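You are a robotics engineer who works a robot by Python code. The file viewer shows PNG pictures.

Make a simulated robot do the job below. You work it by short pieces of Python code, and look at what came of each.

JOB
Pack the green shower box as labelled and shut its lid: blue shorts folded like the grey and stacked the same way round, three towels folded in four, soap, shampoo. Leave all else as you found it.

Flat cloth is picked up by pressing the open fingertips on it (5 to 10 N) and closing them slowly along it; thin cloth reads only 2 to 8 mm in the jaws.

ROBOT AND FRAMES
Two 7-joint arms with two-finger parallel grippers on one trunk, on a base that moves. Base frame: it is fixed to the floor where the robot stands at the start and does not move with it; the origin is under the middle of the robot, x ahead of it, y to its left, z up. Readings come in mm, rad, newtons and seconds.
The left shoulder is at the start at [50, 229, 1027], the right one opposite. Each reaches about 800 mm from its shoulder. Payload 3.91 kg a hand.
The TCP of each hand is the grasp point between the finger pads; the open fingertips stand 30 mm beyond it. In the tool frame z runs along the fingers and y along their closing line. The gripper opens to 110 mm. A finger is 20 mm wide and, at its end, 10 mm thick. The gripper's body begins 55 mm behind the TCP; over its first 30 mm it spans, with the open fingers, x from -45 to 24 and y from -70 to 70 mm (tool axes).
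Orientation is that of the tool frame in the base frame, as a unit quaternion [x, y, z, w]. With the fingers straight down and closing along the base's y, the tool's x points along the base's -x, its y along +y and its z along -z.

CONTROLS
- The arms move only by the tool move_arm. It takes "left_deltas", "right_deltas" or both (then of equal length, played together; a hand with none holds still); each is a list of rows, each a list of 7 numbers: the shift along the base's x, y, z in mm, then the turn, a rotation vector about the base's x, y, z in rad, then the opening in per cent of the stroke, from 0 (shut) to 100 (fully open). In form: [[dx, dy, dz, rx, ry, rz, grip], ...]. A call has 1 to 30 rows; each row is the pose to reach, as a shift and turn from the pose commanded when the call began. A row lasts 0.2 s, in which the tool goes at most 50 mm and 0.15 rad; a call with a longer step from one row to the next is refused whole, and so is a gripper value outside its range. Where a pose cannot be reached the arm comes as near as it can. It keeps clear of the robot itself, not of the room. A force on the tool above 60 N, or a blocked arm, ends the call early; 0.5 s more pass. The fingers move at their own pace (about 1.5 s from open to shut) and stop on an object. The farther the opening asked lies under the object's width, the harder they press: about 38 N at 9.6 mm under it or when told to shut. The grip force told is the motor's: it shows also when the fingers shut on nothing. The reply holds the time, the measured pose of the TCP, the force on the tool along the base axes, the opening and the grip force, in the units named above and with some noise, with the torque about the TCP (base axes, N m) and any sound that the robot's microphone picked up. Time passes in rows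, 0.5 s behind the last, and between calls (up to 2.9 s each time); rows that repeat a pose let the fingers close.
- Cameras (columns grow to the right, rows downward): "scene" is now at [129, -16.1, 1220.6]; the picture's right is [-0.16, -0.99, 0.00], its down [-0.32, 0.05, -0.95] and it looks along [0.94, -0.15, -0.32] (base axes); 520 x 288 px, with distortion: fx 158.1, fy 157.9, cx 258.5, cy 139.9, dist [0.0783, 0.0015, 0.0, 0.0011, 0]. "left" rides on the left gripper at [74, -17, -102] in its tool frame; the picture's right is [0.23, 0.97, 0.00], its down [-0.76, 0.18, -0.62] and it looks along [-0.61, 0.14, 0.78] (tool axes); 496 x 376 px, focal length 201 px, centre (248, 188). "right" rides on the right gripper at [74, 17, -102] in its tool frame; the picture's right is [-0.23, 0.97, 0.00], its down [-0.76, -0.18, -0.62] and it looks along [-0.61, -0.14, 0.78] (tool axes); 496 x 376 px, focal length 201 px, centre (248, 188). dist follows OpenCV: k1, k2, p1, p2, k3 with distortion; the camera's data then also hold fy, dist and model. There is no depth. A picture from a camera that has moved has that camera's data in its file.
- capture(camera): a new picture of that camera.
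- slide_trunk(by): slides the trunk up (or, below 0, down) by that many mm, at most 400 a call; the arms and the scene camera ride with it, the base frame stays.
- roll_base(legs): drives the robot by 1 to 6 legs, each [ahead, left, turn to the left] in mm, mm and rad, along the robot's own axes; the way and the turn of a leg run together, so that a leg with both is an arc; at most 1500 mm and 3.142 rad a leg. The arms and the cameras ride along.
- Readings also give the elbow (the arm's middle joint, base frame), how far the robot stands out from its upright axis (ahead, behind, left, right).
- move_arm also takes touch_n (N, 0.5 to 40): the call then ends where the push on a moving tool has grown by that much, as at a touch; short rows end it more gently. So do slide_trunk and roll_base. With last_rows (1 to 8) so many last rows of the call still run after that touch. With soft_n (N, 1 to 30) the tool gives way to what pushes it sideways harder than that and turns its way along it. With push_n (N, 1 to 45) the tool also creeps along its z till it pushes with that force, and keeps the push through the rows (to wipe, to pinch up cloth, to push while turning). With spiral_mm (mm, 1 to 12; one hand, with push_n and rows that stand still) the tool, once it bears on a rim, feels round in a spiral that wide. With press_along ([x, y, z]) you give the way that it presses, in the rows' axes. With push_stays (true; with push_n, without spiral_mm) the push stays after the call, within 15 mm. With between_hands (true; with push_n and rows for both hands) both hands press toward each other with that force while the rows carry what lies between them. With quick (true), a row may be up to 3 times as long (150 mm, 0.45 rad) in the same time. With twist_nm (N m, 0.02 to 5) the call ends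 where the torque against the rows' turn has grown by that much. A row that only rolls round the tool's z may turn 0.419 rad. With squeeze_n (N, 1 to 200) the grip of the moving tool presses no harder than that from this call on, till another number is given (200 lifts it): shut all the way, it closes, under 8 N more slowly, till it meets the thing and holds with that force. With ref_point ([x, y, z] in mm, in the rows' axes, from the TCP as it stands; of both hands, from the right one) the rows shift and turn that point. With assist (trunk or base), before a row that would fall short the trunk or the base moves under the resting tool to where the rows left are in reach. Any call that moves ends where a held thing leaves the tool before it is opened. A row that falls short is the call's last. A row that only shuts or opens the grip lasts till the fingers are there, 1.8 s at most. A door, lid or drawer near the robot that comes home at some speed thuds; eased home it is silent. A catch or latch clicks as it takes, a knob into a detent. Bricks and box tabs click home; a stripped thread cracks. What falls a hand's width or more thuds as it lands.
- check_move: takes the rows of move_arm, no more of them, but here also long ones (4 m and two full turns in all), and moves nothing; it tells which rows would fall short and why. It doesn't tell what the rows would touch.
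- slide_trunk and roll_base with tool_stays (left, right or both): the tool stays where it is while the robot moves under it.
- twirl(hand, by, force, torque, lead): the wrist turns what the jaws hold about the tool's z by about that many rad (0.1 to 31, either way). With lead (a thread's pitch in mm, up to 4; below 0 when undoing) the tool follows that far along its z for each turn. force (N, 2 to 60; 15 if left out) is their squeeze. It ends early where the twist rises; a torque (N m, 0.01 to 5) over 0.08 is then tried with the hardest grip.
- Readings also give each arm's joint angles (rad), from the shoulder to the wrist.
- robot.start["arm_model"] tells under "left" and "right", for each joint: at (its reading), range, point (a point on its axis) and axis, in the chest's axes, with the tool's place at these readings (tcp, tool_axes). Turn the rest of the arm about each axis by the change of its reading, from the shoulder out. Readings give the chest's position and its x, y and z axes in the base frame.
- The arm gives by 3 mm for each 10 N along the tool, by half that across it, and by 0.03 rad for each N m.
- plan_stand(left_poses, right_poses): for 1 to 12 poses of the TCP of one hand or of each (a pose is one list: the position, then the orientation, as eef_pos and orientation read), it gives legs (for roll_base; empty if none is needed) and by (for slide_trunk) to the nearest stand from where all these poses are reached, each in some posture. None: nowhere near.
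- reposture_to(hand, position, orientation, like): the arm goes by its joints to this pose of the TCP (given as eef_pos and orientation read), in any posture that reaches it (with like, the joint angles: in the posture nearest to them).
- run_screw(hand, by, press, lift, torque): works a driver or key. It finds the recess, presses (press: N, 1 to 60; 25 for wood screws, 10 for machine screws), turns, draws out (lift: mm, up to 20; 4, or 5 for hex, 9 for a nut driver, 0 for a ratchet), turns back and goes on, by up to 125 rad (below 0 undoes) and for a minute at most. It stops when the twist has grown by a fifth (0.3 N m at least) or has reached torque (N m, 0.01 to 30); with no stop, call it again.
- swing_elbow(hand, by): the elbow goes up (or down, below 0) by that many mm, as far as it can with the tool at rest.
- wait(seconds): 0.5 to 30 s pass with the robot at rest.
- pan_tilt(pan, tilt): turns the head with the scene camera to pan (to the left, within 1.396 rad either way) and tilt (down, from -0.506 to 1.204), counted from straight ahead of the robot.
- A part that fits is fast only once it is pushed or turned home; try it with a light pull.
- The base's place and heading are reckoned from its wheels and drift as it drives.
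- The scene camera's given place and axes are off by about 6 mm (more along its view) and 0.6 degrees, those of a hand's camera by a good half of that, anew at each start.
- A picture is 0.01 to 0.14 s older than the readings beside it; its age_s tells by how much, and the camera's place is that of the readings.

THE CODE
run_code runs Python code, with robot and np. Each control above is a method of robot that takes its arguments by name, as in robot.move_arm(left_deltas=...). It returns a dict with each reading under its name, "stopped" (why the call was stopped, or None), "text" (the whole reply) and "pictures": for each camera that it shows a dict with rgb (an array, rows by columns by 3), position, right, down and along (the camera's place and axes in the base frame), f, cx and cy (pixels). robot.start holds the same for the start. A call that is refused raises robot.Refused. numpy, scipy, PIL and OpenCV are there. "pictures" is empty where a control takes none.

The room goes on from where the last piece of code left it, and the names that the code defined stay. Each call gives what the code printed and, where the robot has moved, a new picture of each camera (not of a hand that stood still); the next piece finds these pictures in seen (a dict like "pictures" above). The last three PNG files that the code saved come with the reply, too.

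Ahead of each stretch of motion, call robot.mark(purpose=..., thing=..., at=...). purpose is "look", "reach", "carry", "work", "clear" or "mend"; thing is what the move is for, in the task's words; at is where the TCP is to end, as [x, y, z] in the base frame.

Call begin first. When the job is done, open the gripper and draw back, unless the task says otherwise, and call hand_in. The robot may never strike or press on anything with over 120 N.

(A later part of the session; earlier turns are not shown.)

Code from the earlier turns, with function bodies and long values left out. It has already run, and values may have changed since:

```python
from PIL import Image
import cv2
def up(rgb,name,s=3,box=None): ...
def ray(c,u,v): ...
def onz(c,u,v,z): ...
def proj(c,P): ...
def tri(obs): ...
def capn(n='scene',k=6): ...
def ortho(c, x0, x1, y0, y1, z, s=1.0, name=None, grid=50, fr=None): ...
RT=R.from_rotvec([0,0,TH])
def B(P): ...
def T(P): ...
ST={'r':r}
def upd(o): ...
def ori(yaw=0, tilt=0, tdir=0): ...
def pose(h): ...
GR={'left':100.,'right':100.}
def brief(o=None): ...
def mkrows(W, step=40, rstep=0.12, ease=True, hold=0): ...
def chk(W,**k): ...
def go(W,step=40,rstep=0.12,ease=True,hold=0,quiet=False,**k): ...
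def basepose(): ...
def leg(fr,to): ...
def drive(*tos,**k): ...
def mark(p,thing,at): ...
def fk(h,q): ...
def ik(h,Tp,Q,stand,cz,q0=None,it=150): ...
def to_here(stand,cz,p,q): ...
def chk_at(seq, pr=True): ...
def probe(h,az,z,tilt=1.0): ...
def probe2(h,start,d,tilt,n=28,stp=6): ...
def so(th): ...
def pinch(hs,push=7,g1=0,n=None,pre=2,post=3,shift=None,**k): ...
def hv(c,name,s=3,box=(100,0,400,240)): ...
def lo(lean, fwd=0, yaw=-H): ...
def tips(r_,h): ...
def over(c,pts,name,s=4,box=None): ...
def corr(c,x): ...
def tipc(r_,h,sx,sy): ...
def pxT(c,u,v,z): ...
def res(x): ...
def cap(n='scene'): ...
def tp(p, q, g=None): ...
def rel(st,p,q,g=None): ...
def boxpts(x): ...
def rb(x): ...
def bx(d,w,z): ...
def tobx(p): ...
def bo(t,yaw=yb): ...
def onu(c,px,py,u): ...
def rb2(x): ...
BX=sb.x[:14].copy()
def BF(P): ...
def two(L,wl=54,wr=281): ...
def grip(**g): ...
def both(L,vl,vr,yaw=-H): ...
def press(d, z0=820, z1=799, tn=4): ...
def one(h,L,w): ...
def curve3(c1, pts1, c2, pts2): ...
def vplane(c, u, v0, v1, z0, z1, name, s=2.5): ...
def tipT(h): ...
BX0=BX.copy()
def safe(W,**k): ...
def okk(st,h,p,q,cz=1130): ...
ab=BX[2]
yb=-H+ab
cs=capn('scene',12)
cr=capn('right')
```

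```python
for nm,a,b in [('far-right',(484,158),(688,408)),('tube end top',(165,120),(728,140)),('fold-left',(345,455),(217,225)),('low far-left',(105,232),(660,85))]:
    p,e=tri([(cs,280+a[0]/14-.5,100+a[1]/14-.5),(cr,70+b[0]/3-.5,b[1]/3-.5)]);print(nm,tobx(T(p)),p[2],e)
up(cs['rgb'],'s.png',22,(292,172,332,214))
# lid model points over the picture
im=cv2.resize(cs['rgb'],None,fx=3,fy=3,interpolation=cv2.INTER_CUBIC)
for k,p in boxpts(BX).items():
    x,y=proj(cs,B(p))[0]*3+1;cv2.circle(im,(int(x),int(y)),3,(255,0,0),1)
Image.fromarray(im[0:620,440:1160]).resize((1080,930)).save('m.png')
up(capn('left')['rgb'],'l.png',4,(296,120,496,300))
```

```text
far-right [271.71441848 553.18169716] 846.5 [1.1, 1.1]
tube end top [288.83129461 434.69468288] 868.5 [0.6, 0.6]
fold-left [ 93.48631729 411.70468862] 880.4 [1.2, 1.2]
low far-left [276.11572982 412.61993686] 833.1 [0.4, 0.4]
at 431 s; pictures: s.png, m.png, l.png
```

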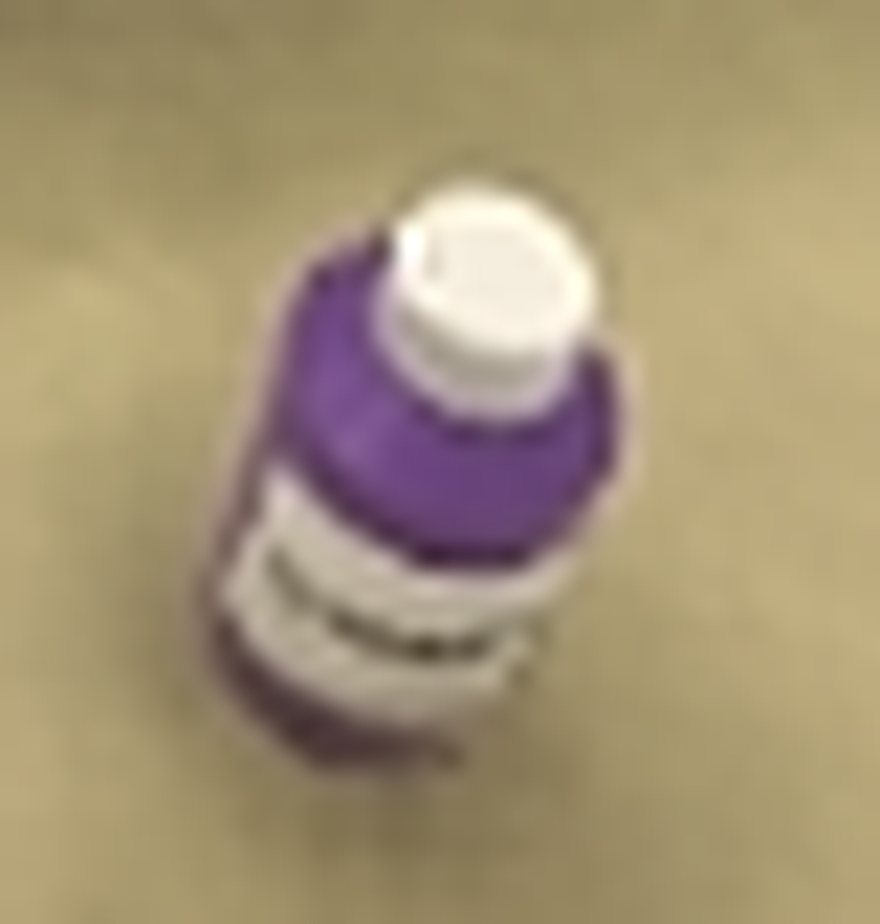

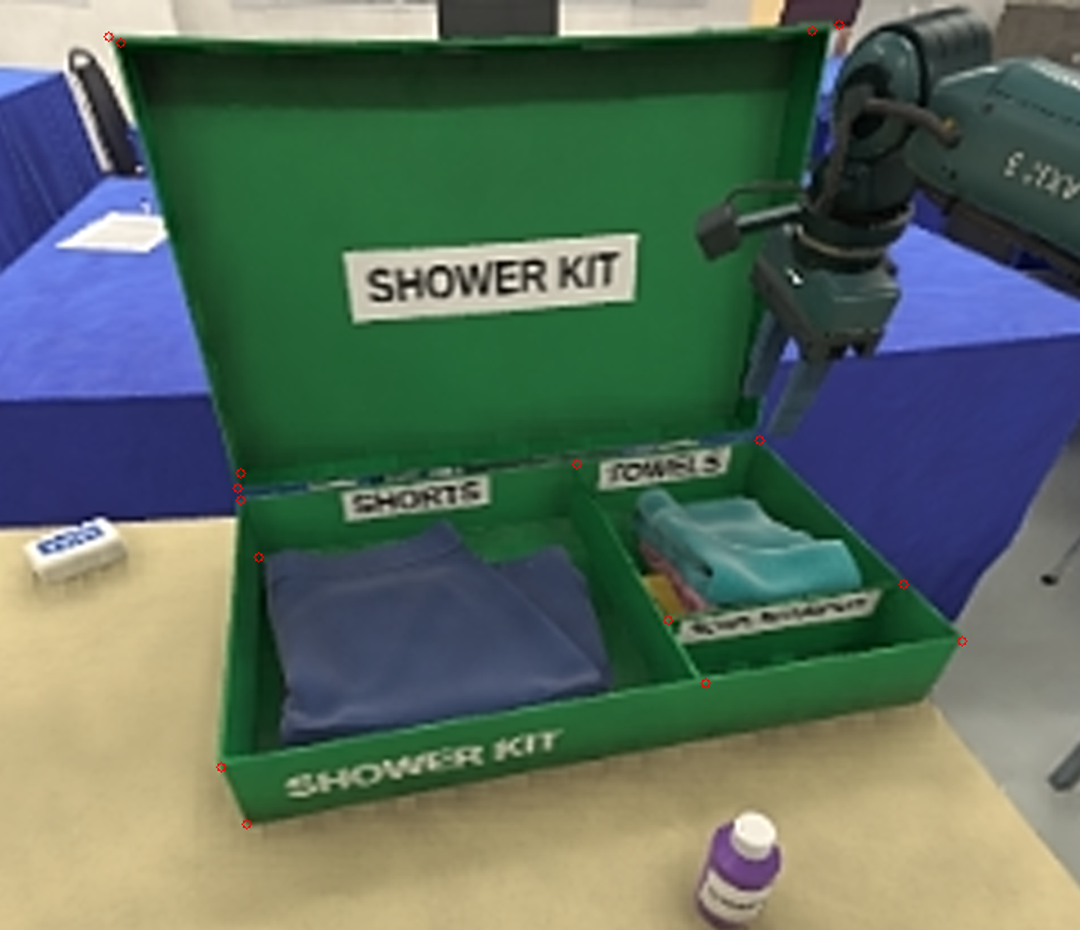

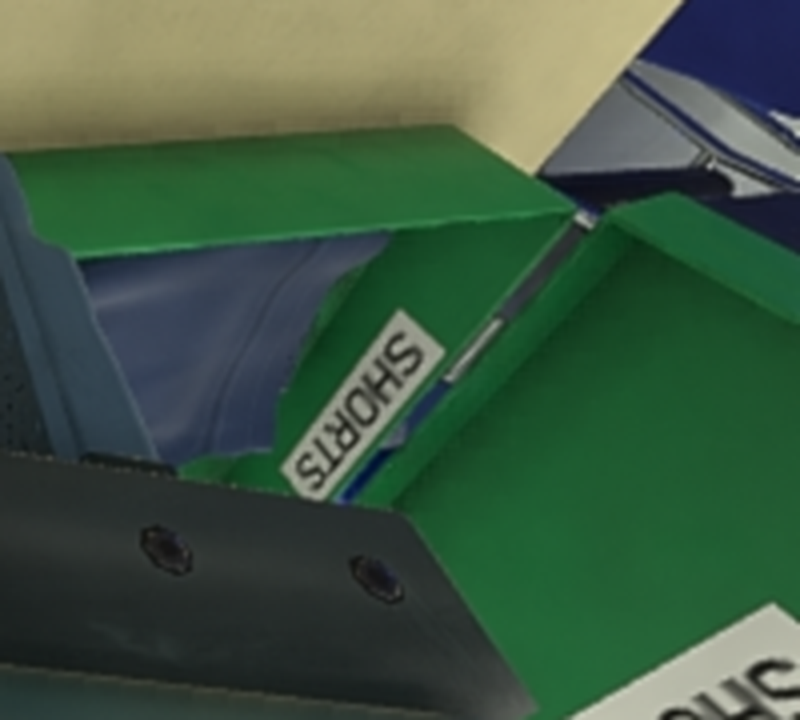

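```python
def onw(c,px,py,w):
    a=T(onz(c,px,py,800));b=T(onz(c,px,py,950));wa=tobx(a)[1];wb=tobx(b)[1];f=(w-wa)/(wb-wa);p=a+(b-a)*f;return tobx(p),p[2]
print('teal fold right top',onw(cs,280+750/14-.5,100+283/14-.5,548))
print('teal fold left top',onw(cs,280+380/14-.5,100+335/14-.5,425))
# fit the bottle: cylinder body r,h ; cap rc,hc
def sil(c,u,v,r,z0,z1,n=40):
    a=np.linspace(0,2*np.pi,n);P=np.vstack([np.c_[u+r*np.cos(a),v+r*np.sin(a),np.full(n,z)] for z in (z0,z1)]);return proj(c,B(P))
base=T(onz(cs,292+372/22-.5,172+650/22-.5,804));print(base)
for z in (880,890,900,910): print(z,T(onz(cs,292+495/22-.5,172+268/22-.5,z)))
im=np.array(Image.fromarray(cs['rgb']).crop((292,172,332,214)).resize((880,924),Image.LANCZOS))
for r,z0,z1,col in [(21,804,870,(255,0,0)),(11,880,895,(0,255,0))]:
    for x,y in sil(cs,base[0],base[1],r,z0,z1): cv2.circle(im,(int((x+.5-292)*22),int((y+.5-172)*22)),2,col,-1)
Image.fromarray(im).save('s.png')
```

```text
teal fold right top (array([124.54901332, 548.        ]), np.float64(895.9442826498914))
teal fold left top (array([114.56709868, 425.        ]), np.float64(905.2789495064885))
[ 153.48781448 -561.77181326  804.        ]
880 [ 167.75908585 -567.77668966  880.        ]
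890 [ 162.38329504 -562.87926844  890.        ]
900 [ 157.00750424 -557.98184723  900.        ]
910 [ 151.63171343 -553.08442602  910.        ]
at 431 s; pictures: s.png
```

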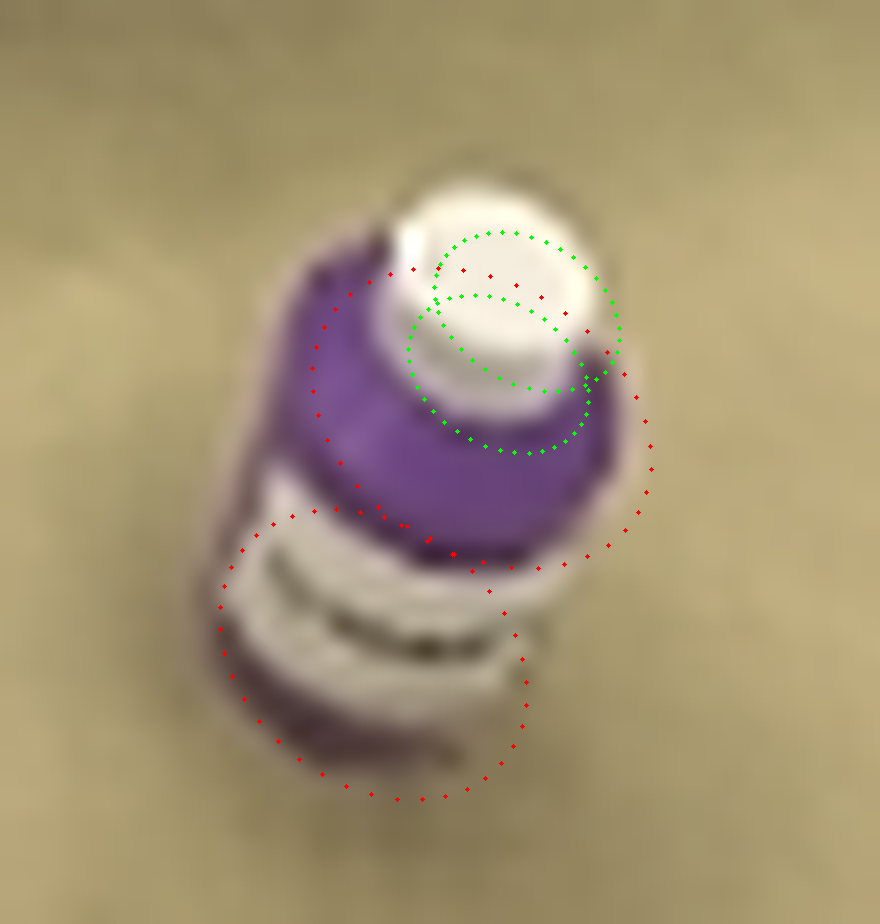

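```python
def tr(p):
    da=BX[2]-BX0[2];c_,s_=np.cos(da),np.sin(da);x,y=p[0]-BX0[0],p[1]-BX0[1]
    return (BX[0]+c_*x-s_*y,BX[1]+s_*x+c_*y,p[2]+da)
st=tr((-186,-5,0.5));print(st,tr((645,-3,0)))
mark('reach','soap',[630,-15,835])
drive(st)
o=upd(robot.pan_tilt(pan=-0.5,tilt=0.75))
cs=capn('scene');cr=capn('right')
up(cs['rgb'],'s.png',2.5);up(cr['rgb'],'r.png',2)
ortho(cs,-50,750,-850,250,804,1,'so.png',100,B)
```

```text
(np.float64(-188.90344912648598), np.float64(6.958055697555551), np.float64(0.457)) (np.float64(641.4143832423197), np.float64(-26.765782316050576), np.float64(-0.043000000000000003))
t=434.5 stopped=None
 left T[  51.1  381.  1014.3] z-axis[ 0.2   0.05 -0.98] yaw -1.31 F[0.1, 0.0, 0.3] gap 50.6 gf 0.0 elbowT[-231.  541. 1156.] j[ 1.74  1.12 -1.49  2.24  1.61 -1.58 -0.65]
 right T[ 512.9  -63.3 1039.6] z-axis[ 0.18  0.09 -0.98] yaw -1.13 F[-0.1, -0.3, -0.6] gap 42.6 gf 0.0 elbowT[ 252. -269. 1163.] j[ 1.71  0.81 -1.49  1.11 -1.63  1.59 -1.25]
 base T[-192.4    1.9] 0.456 chest z 1129
at 436 s; pictures: scene, right, left, s.png, r.png, so.png
```

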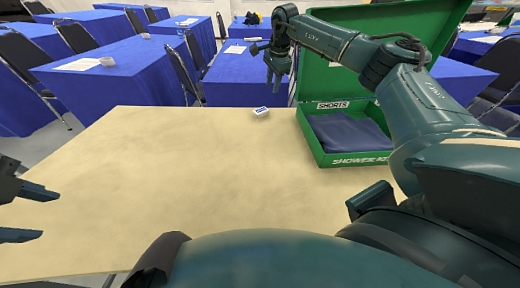

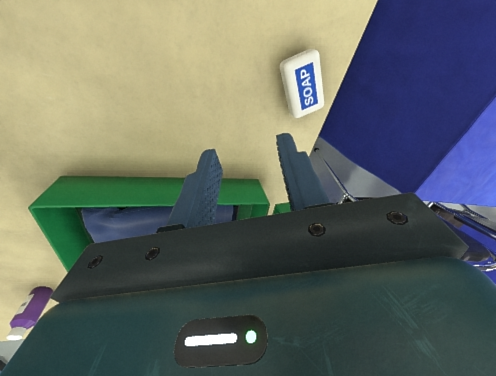

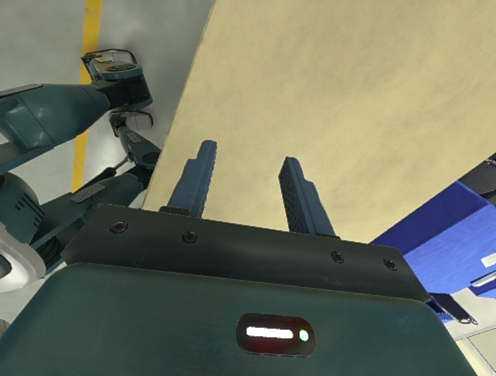

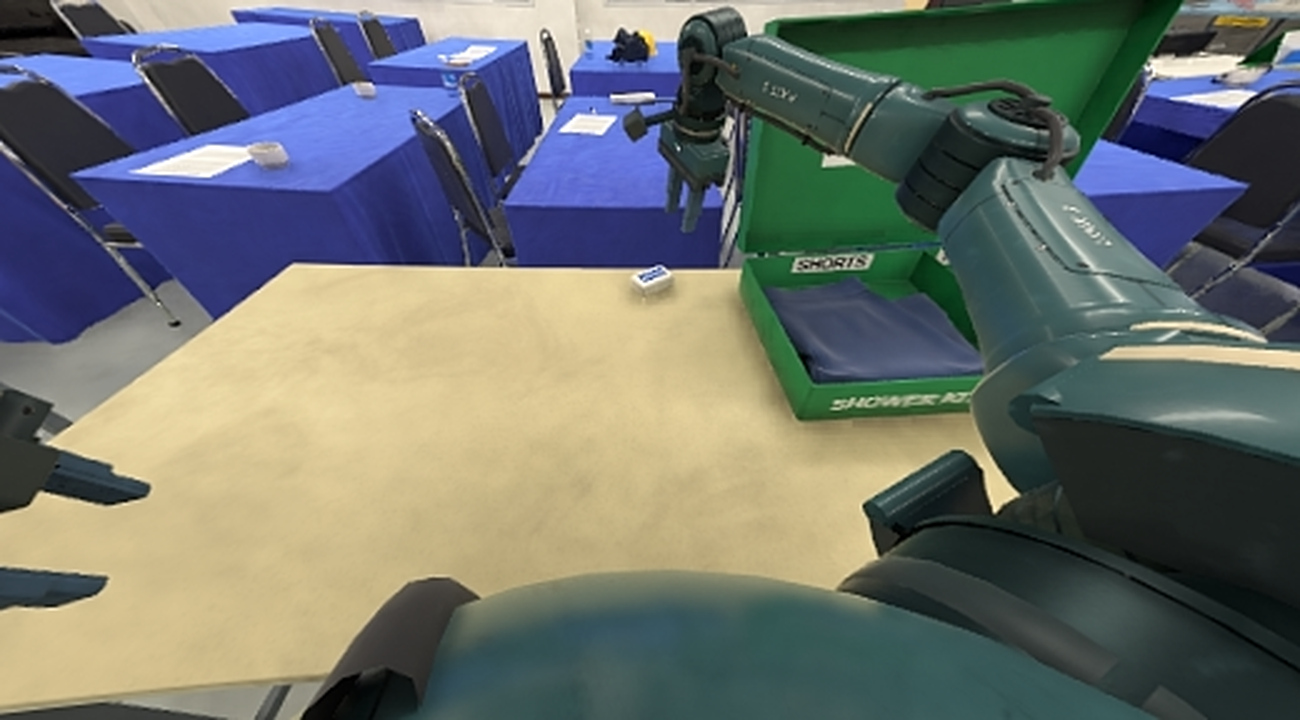

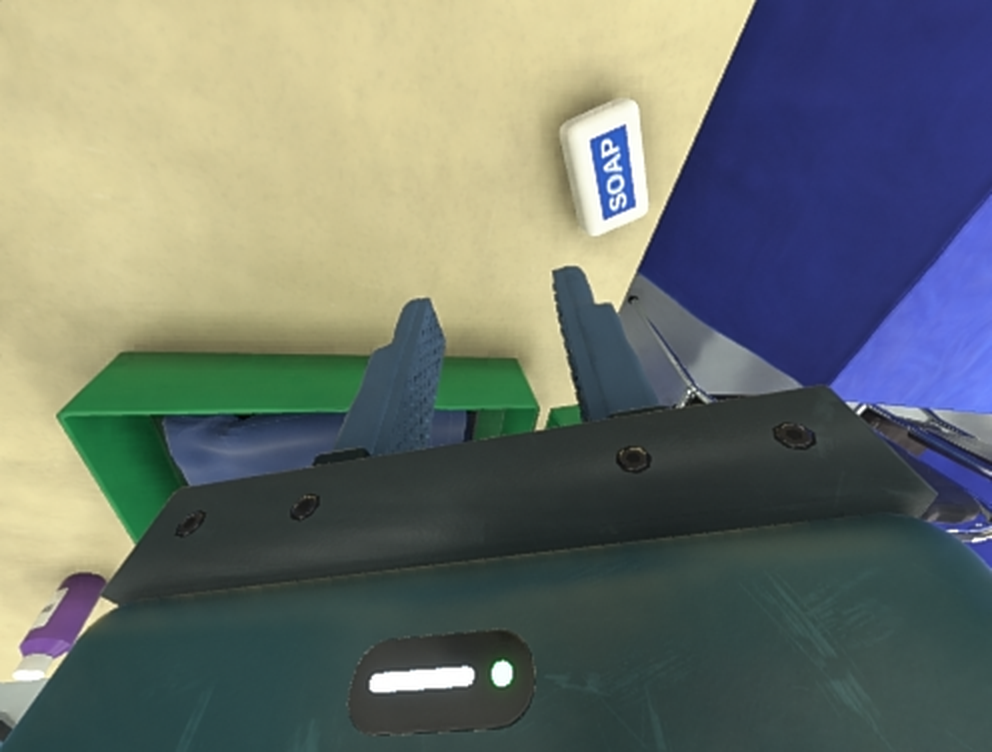

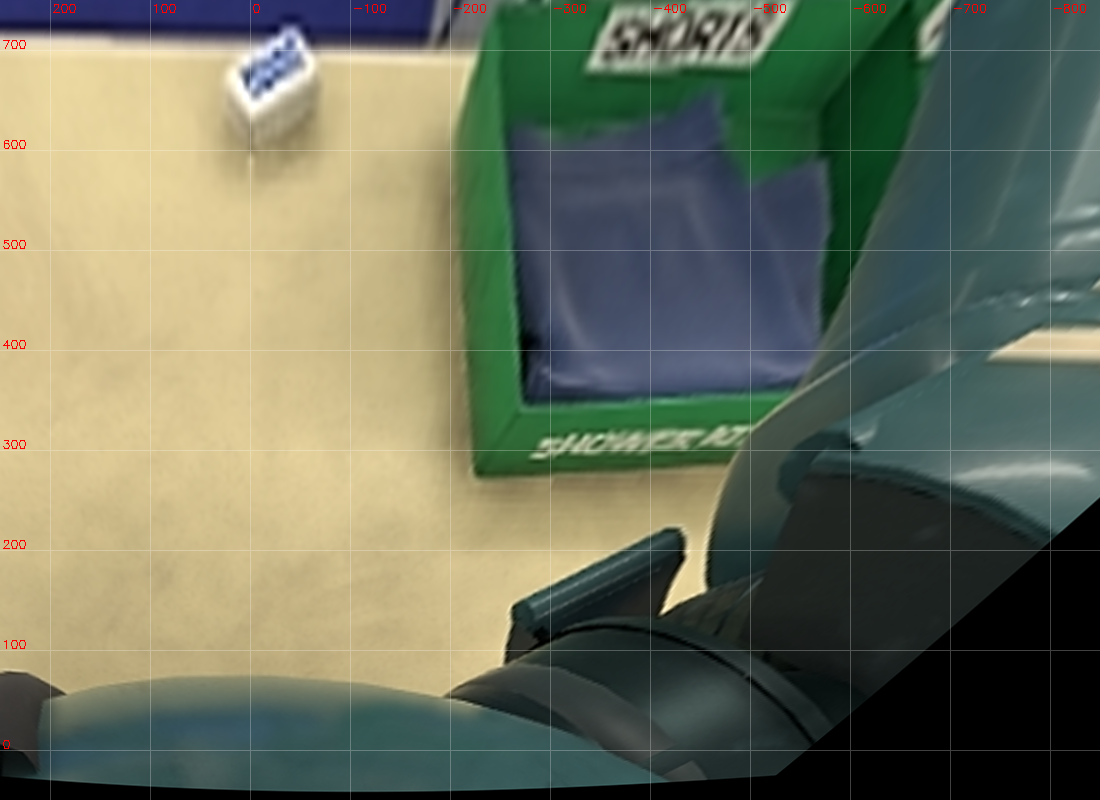

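```python
cs=capn('scene',12);cr=capn('right',8)
up(cs['rgb'],'s.png',30,(248,102,276,124))
up(cr['rgb'],'r.png',10,(268,40,338,128))
ortho(cr,560,710,-100,60,830,5,'ro.png',25,B)
cr_s=cr;cs_s=cs
```

```text
at 436 s; pictures: s.png, r.png, ro.png
```

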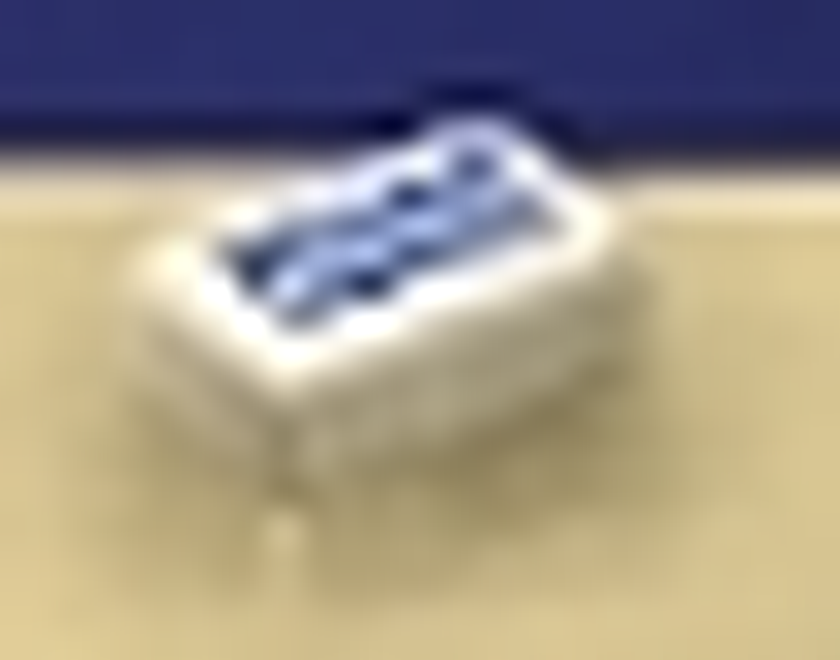

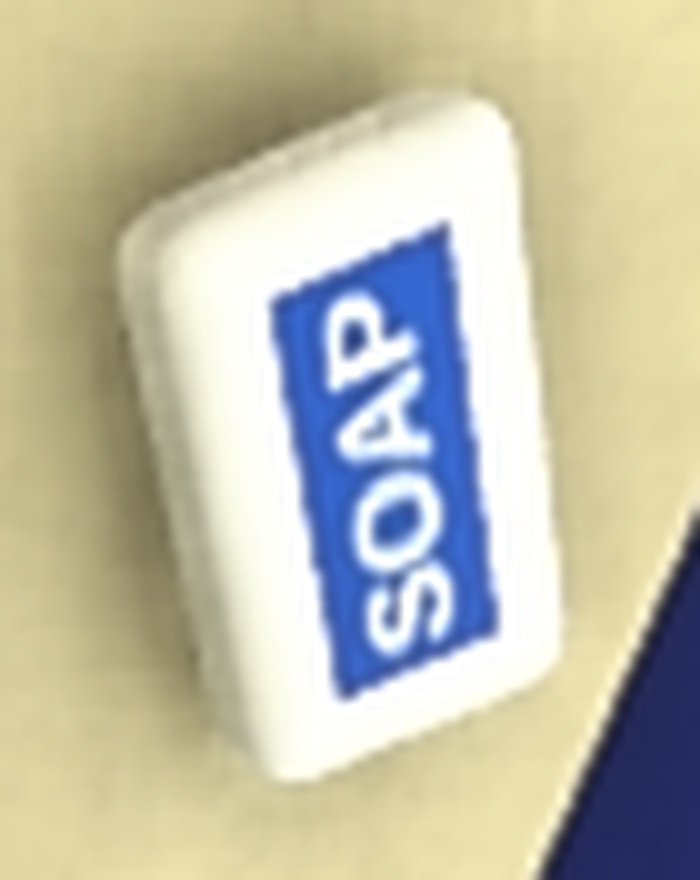

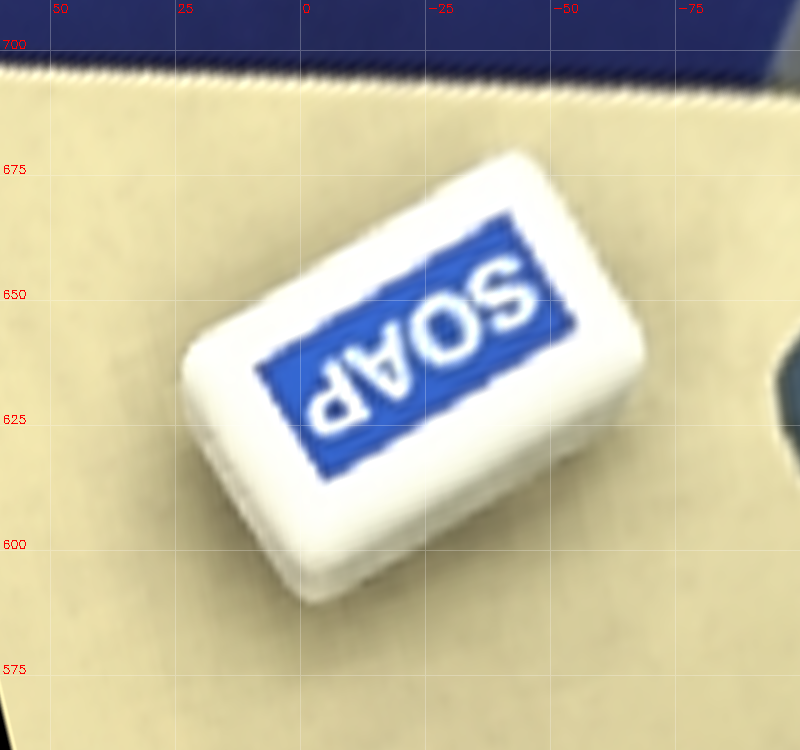

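```python
p,e=tri([(cs,248+392/30-.5,102+232/30-.5),(cr,268+388/10-.5,40+462/10-.5)]);print(T(p),e)
td=0.546;ed=np.array([np.cos(td),np.sin(td)])
sc=np.array([639.5,-23])
for t in (0.45,0.5,0.55,0.6,0.65,0.7):
    print(t,okk(basepose(),'right',(*(sc+7*ed),812),ori(td-np.pi,t,td),ST['r']['chest position'][2]))
for st in [(-150,-390,0.05)]:
  for t in (0,0.25):
    print(st,t,okk(st,'right',bx(42,440,816),ori(ab-np.pi,t,ab)))
```

```text
[637.7302759  -20.78210527 833.4       ] [0.3, 0.3]
0.45 joint 4 at its end (1 is at the shoulder); short by 32.0 mm and 0.209 rad; 
0.5 joint 4 at its end (1 is at the shoulder); short by 17.0 mm and 0.105 rad; 
0.55 ok
0.6 ok
0.65 ok
0.7 ok
(-150, -390, 0.05) 0 ok
(-150, -390, 0.05) 0.25 ok
at 436 s; pictures: scene
```

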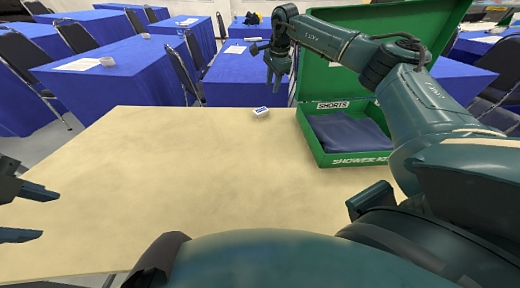

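```python
sc=np.array([638,-21.5]);qs=ori(td-np.pi,0.57,td);az=(RT.inv()*qs).apply([0,0,1])
tip=np.array([*(sc+7*ed),812.]);print(az,tip)
mark('reach','soap',tip-30*az)
W={'right':[tp(tip-140*az+[0,0,5],ori(td-np.pi+0.3,0.48,td),90),tp(tip-60*az,qs,100)]}
safe(W,step=35)
cr=capn('right',6);up(cr['rgb'],'r.png',2);im=ortho(cr,560,710,-100,60,834,5,'ro.png',25,B)
```

```text
[ 0.46117411  0.28021633 -0.84190098] [643.98225912 -17.86508929 812.        ]
14 rows: every row is in reach
t=438.9 stopped=None
 left T[  50.9  381.1 1014.5] z-axis[ 0.19  0.05 -0.98] yaw -1.31 F[-0.2, 0.1, 0.3] gap 50.6 gf 0.1 elbowT[-231.  541. 1156.] j[ 1.74  1.12 -1.49  2.24  1.61 -1.58 -0.65]
 right T[602.3 -43.1 887.2] z-axis[ 0.46  0.28 -0.84] yaw -2.60 F[-0.3, -0.4, -0.4] gap 108.5 gf 0.0 elbowT[ 256. -246. 1078.] j[ 1.35  0.73 -1.4   0.87 -1.74  0.91  0.06]
 base T[-192.5    1.9] 0.456 chest z 1129 
 right joints allow a turn about the tool's z of: [2.967, -2.967]
at 439 s; pictures: scene, right, r.png, ro.png
```

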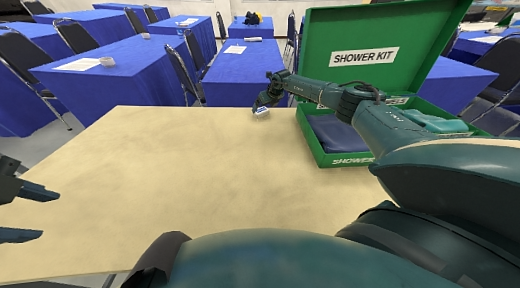

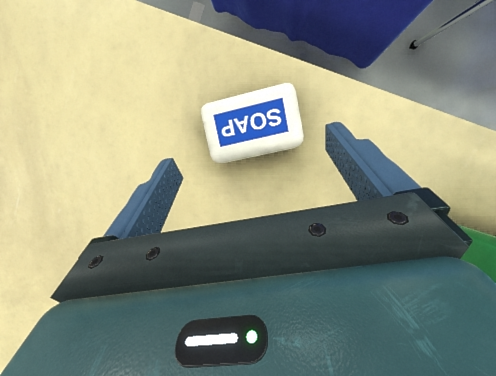

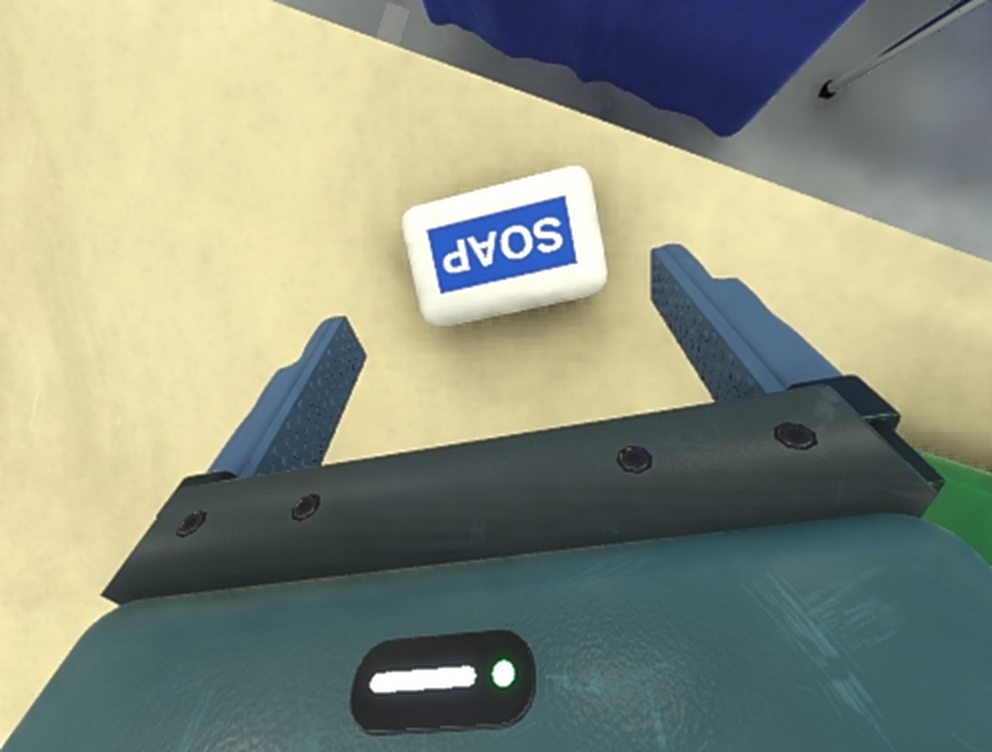

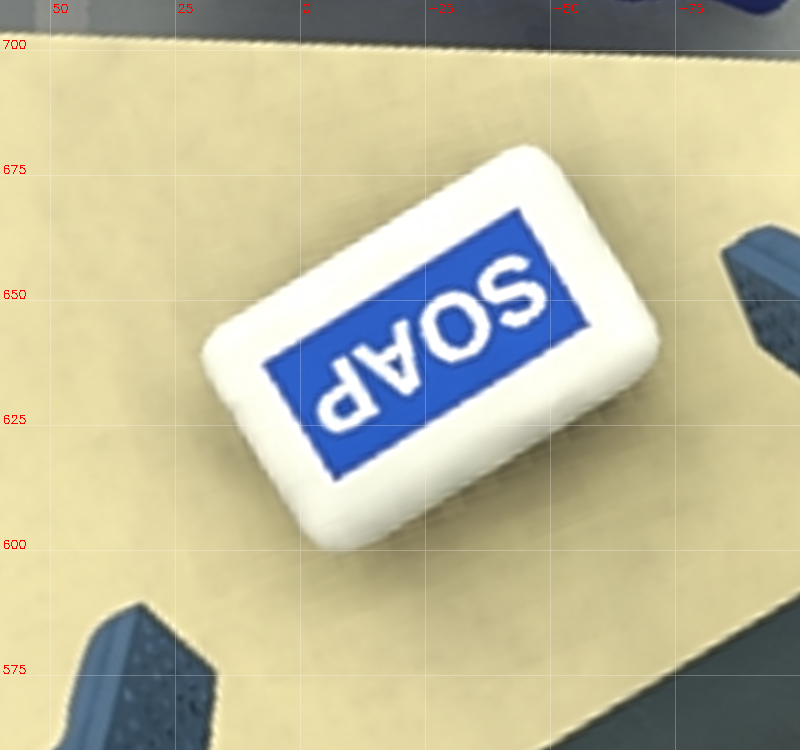

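```python
sc=np.array([640.5,-24.5]);qs=ori(0.54-np.pi,0.58,0.54);az=(RT.inv()*qs).apply([0,0,1])
tip=np.array([*(sc+6*ed),814.])
safe({'right':[tp(tip-25*az,qs,100),tp(tip,qs,100)]},step=15,touch_n=6)
o=upd(robot.move_arm(right_deltas=[[0,0,0,0,0,0,0]]*2,squeeze_n=22));GR['right']=0;brief(o)
cr=capn('right',3);up(cr['rgb'],'r.png',2)
```

```text
5 rows: every row is in reach
t=441.7 stopped=None
 left T[  50.9  381.1 1014.4] z-axis[ 0.19  0.05 -0.98] yaw -1.31 F[-0.2, -0.1, 0.2] gap 50.6 gf 0.1 elbowT[-231.  541. 1156.] j[ 1.74  1.12 -1.49  2.24  1.61 -1.58 -0.65]
 right T[632.  -29.6 839.5] z-axis[ 0.46  0.28 -0.84] yaw -2.59 F[-0.5, 0.0, -0.7] gap 108.5 gf 0.0 elbowT[ 259. -158. 1058.] j[ 1.3   0.44 -1.32  0.32 -1.61  0.83 -0.3 ]
 base T[-192.5    1.9] 0.456 chest z 1129 
 right joints allow a turn about the tool's z of: [3.142, -2.618]
t=443.4 stopped=None
 left T[  50.9  381.1 1014.4] z-axis[ 0.19  0.05 -0.98] yaw -1.31 F[-0.1, 0.1, 0.2] gap 50.6 gf 0.1 elbowT[-231.  541. 1156.] j[ 1.74  1.12 -1.49  2.24  1.61 -1.58 -0.65]
 right T[631.9 -29.8 839.8] z-axis[ 0.47  0.28 -0.84] yaw -2.60 F[-0.7, -0.1, -0.8] gap 84.8 gf 21.8 elbowT[ 259. -164. 1057.] j[ 1.3   0.46 -1.33  0.36 -1.63  0.82 -0.26]
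 base T[-192.5    1.9] 0.456 chest z 1129 
 left_mean force: [-0.14, -0.01, 0.16] | right_mean force: [-0.31, -0.07, -0.64] | right joints allow a turn about the tool's z of: [3.142, -2.618]
at 443 s; pictures: scene, right, r.png
```

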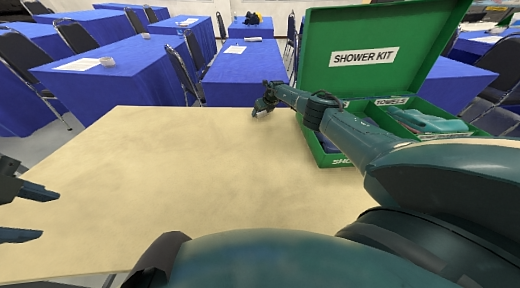

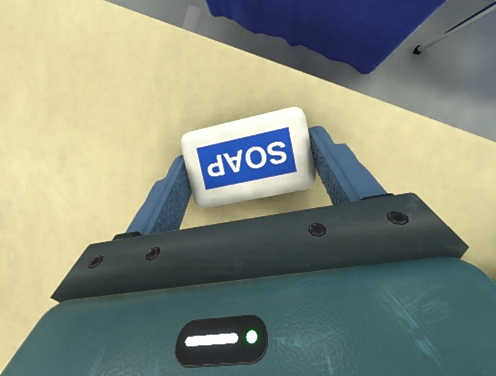

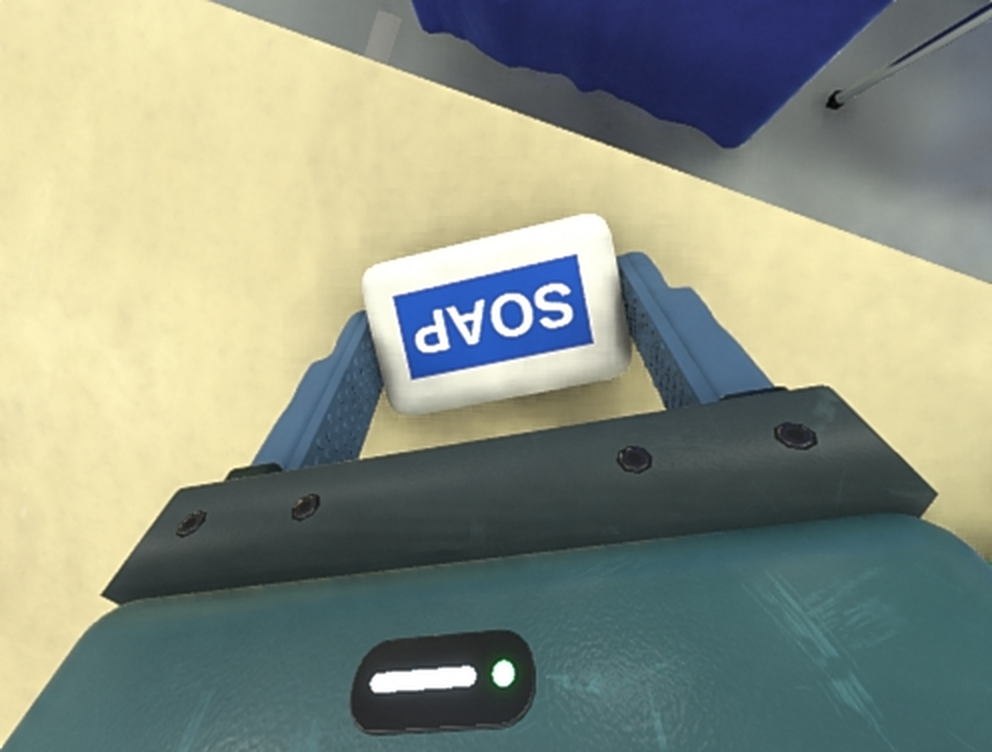

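```python
stC=tr((-131,-392,0.0));print(stC)
qp=ori(ab-np.pi,0.28,ab)
p,q,_=tp(bx(42,440,965),qp)
e=rel(stC,p,q);print(e[0])
W={'right':[tp(tip-30*az+[0,0,25],qs),tp((520,-25,930),ori(0.54-np.pi,0.45,0.54)),e]}
mark('carry','soap',p)
o=safe(W,step=35)
if o is not None and not o['stopped'] and o['right_finger_gap']>80:
    drive(stC)
    o=upd(robot.pan_tilt(pan=-0.25,tilt=0.75))
cs=capn('scene');cr=capn('right')
ortho(cr,-80,300,-640,-300,877,2.5,'ro.png',50,BF)
ortho(cs,-50,400,-640,50,877,1.5,'so.png',50,BF)
up(cr['rgb'],'r.png',2)
```

```text
(np.float64(-150.59016106479788), np.float64(-382.04848918042217), np.float64(-0.043000000000000003))
[365.55333029  -9.26850524 993.83166315]
11 rows: every row is in reach
t=445.5 stopped=stopped in row 7 (right hand): the held thing left the tool; the commanded pose is now the measured one
 left T[  50.9  381.1 1014.5] z-axis[ 0.19  0.05 -0.98] yaw -1.31 F[-0.2, -0.1, 0.0] gap 50.6 gf 0.2 elbowT[-231.  541. 1155.] j[ 1.74  1.12 -1.49  2.24  1.61 -1.59 -0.65]
 right T[479.7 -28.6 967.6] z-axis[ 0.34  0.21 -0.92] yaw -2.59 F[0.3, -0.8, -0.6] gap 60.5 gf 0.0 elbowT[ 238. -311. 1124.] j[ 1.54  0.96 -1.48  1.51 -1.78  1.26  0.48]
 base T[-192.5    1.9] 0.456 chest z 1129 
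 right joints allow a turn about the tool's z of: [2.443, -3.491] | stopped in row 7 (right hand): the held thing left the tool; the commanded pose is now the measured one
at 446 s; pictures: scene, right, ro.png, so.png, r.png
```

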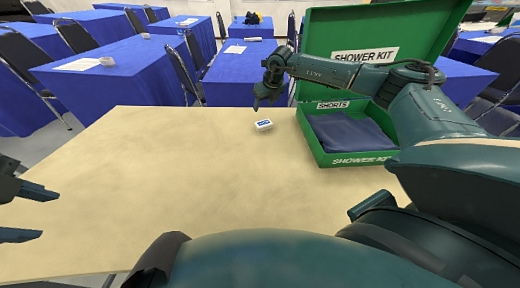

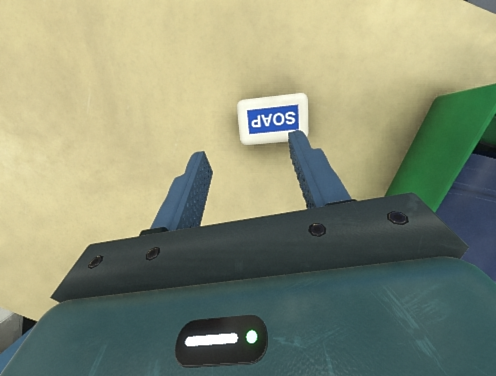

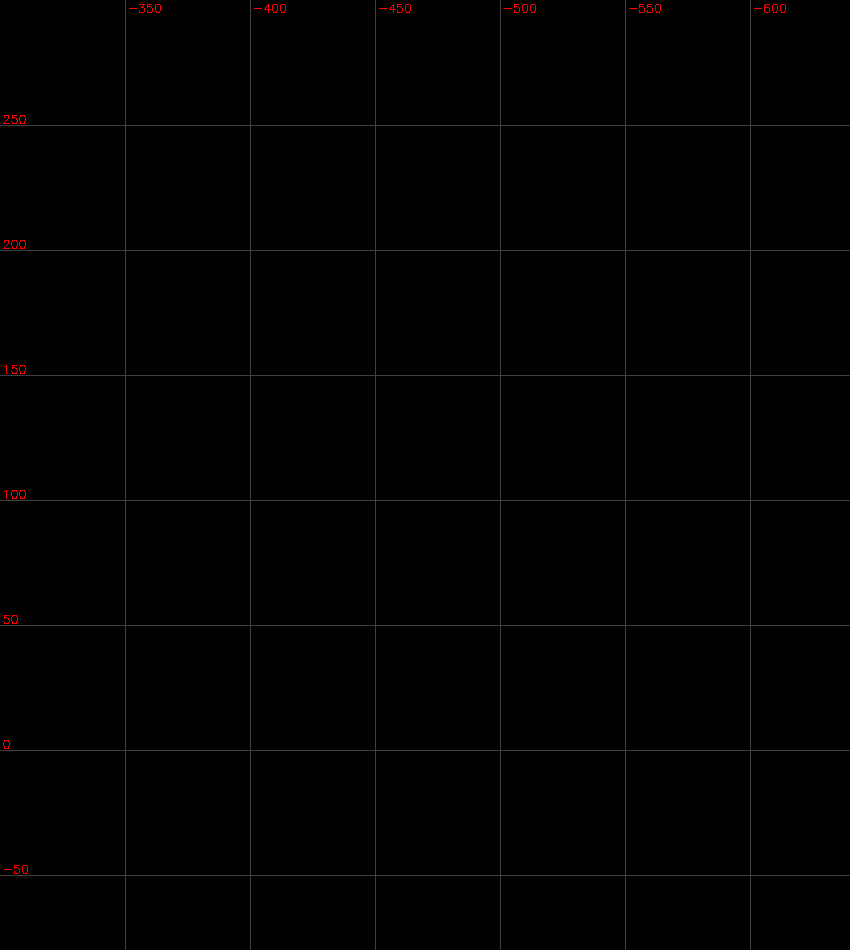

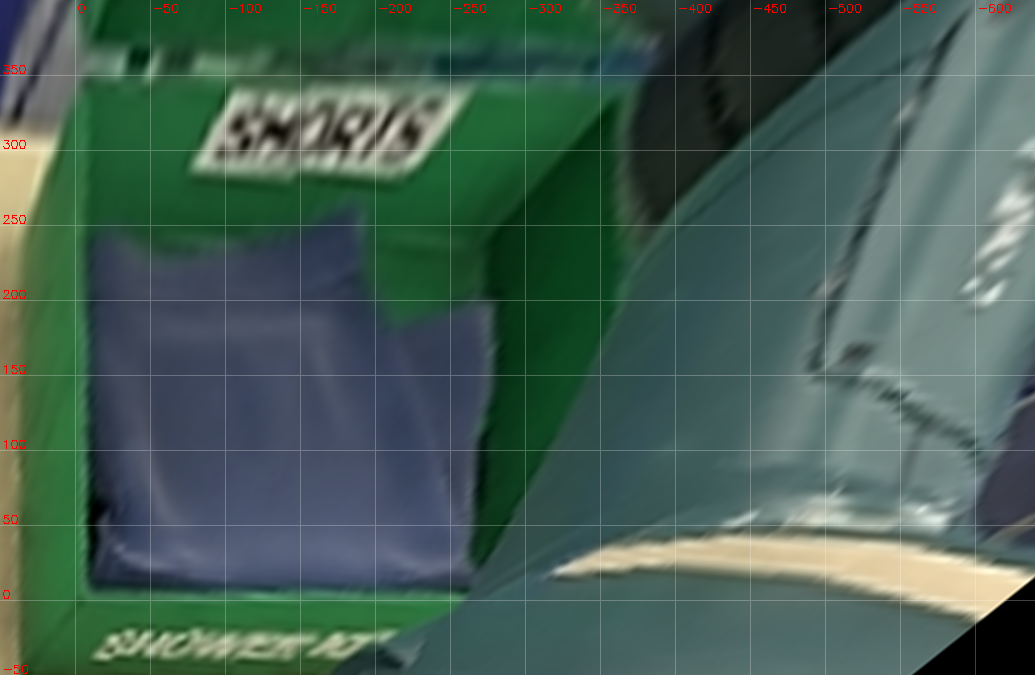

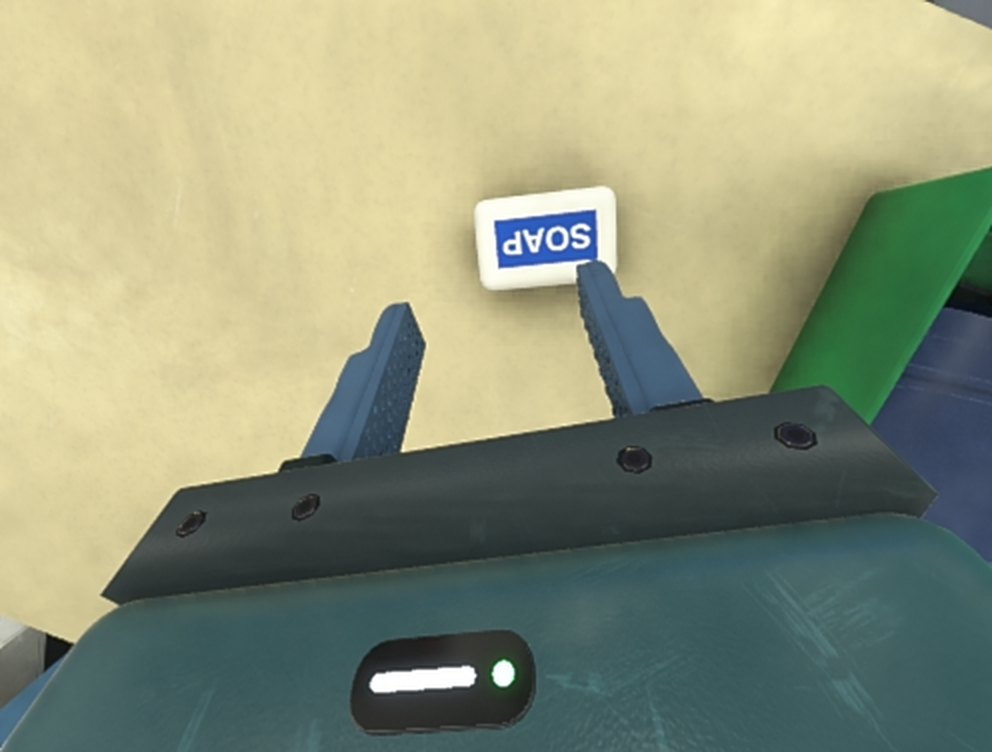

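```python
for k,v in ST['r'].items():
    if k in('text',): print(v)
GR['right']=55
cr=capn('right',8);cs=capn('scene',8)
ortho(cr,470,620,-120,40,834,5,'ro.png',25,B)
up(cr['rgb'],'r.png',10,(228,84,318,154))
up(cs['rgb'],'s.png',30,(250,113,278,137))
```

```text
time_s: 445.5
left_eef_pos: [683.8, 245.3, 1014.5]
left_orientation: [0.671, 0.735, 0.075, 0.068]
left_contact_force: [-0.2, -0.1, 0.0]
left_torque: [0.04, -0.03, 0.01]
left_finger_gap: 50.6
left_gripper_force: 0.2
left_joint angles: [1.737, 1.121, -1.487, 2.236, 1.611, -1.587, -0.653]
left_elbow: [433.0, 450.0, 1155.0]
right_eef_pos: [1038.3, -230.2, 967.6]
right_orientation: [0.961, 0.186, 0.201, -0.038]
right_contact_force: [0.3, -0.8, -0.6]
right_torque: [0.12, 0.02, 0.01]
right_finger_gap: 60.5
right_gripper_force: 0.0
right_joint angles: [1.538, 0.96, -1.482, 1.511, -1.782, 1.264, 0.482]
right_elbow: [752.9, -468.0, 1124.0]
right joints allow a turn about the tool's z of: [2.443, -3.491]
trunk travel left (down, up): [-349.0, 154.0]
robot x, y, heading: [380.6, -87.9, 0.288]
stands out: [640.0, 300.0, 560.0, 530.0]
chest position: [384.3, -86.1, 1128.7]
chest axes: [[0.9582, 0.2862, 0.0], [-0.2862, 0.9582, 0.0], [0.0, 0.0, 1.0]]
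head pan, tilt: [-0.501, 0.75]
stopped in row 7 (right hand): the held thing left the tool; the commanded pose is now the measured one
at 448 s; pictures: ro.png, r.png, s.png
```

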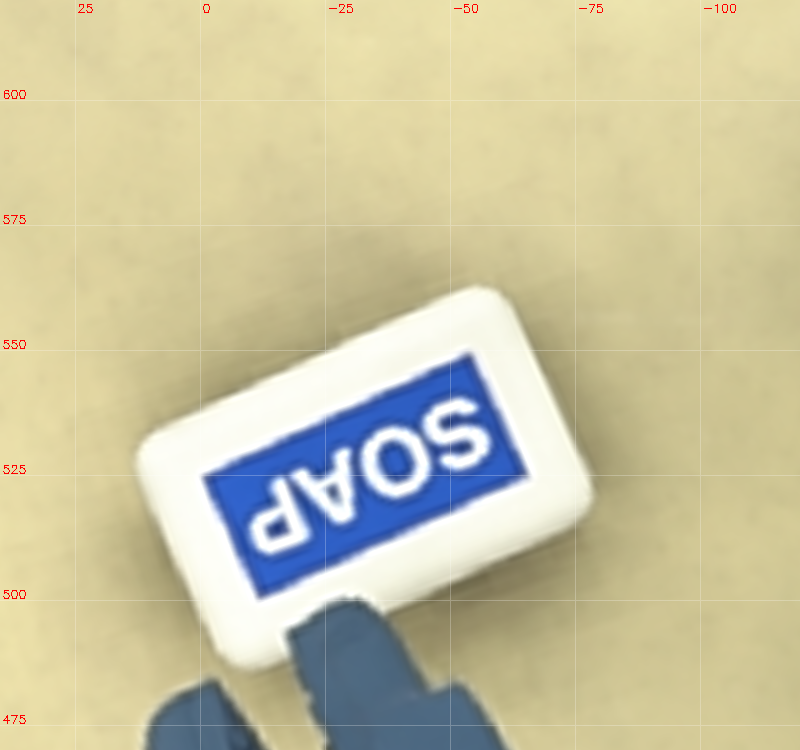

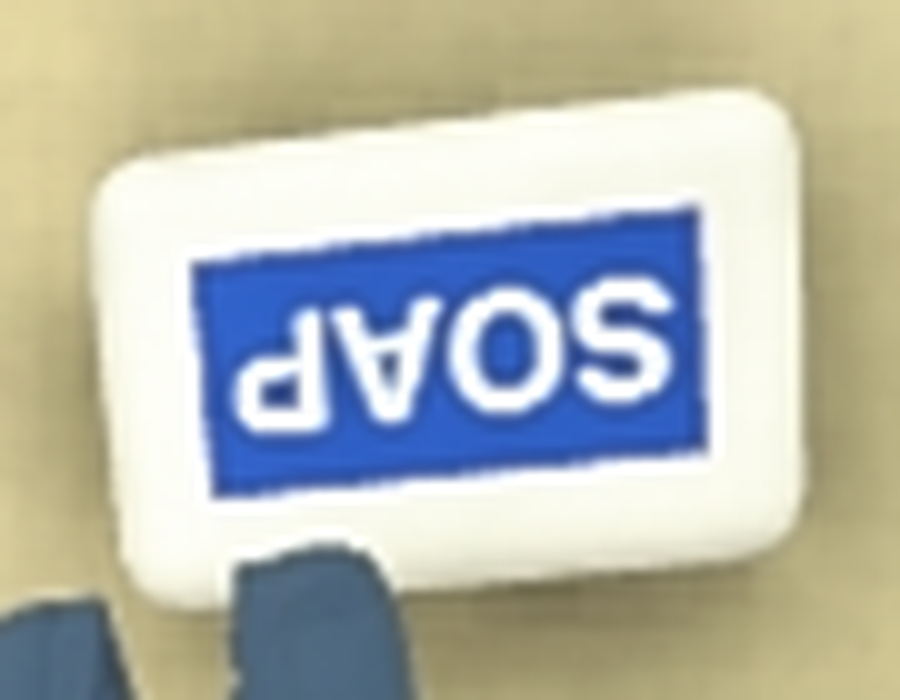

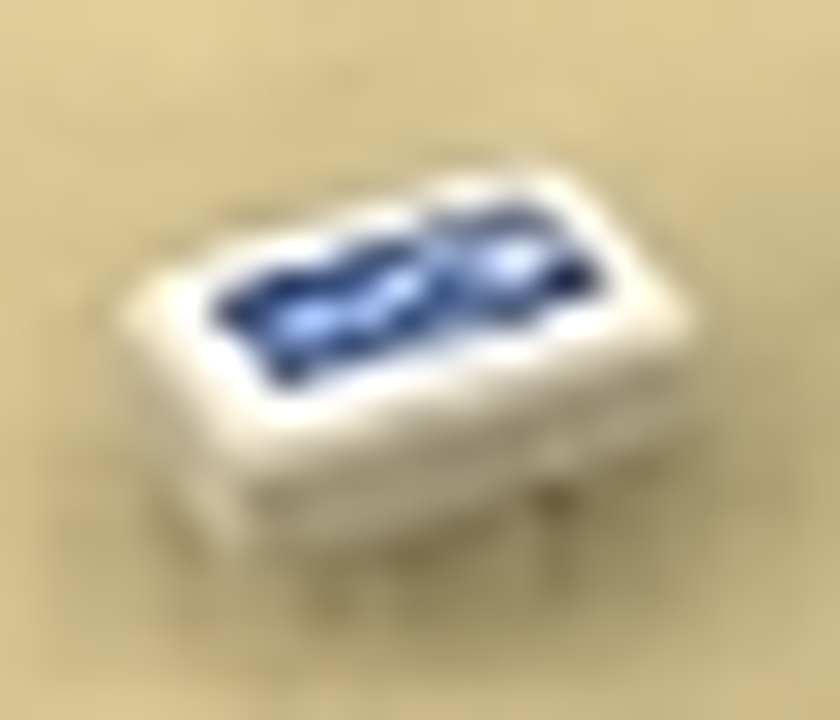

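```python
sc=np.array([525,-33.]);td=0.426;ed=np.array([np.cos(td),np.sin(td)])
for t in (0,0.05,0.1,0.15): print(t,okk(basepose(),'right',(*sc,805),ori(td-np.pi,t,td),ST['r']['chest position'][2]))
print(robot.capture(camera='right').get('right_finger_gap'))
```

```text
0 ok
0.05 ok
0.1 ok
0.15 ok
None
at 448 s; pictures: scene, right
```

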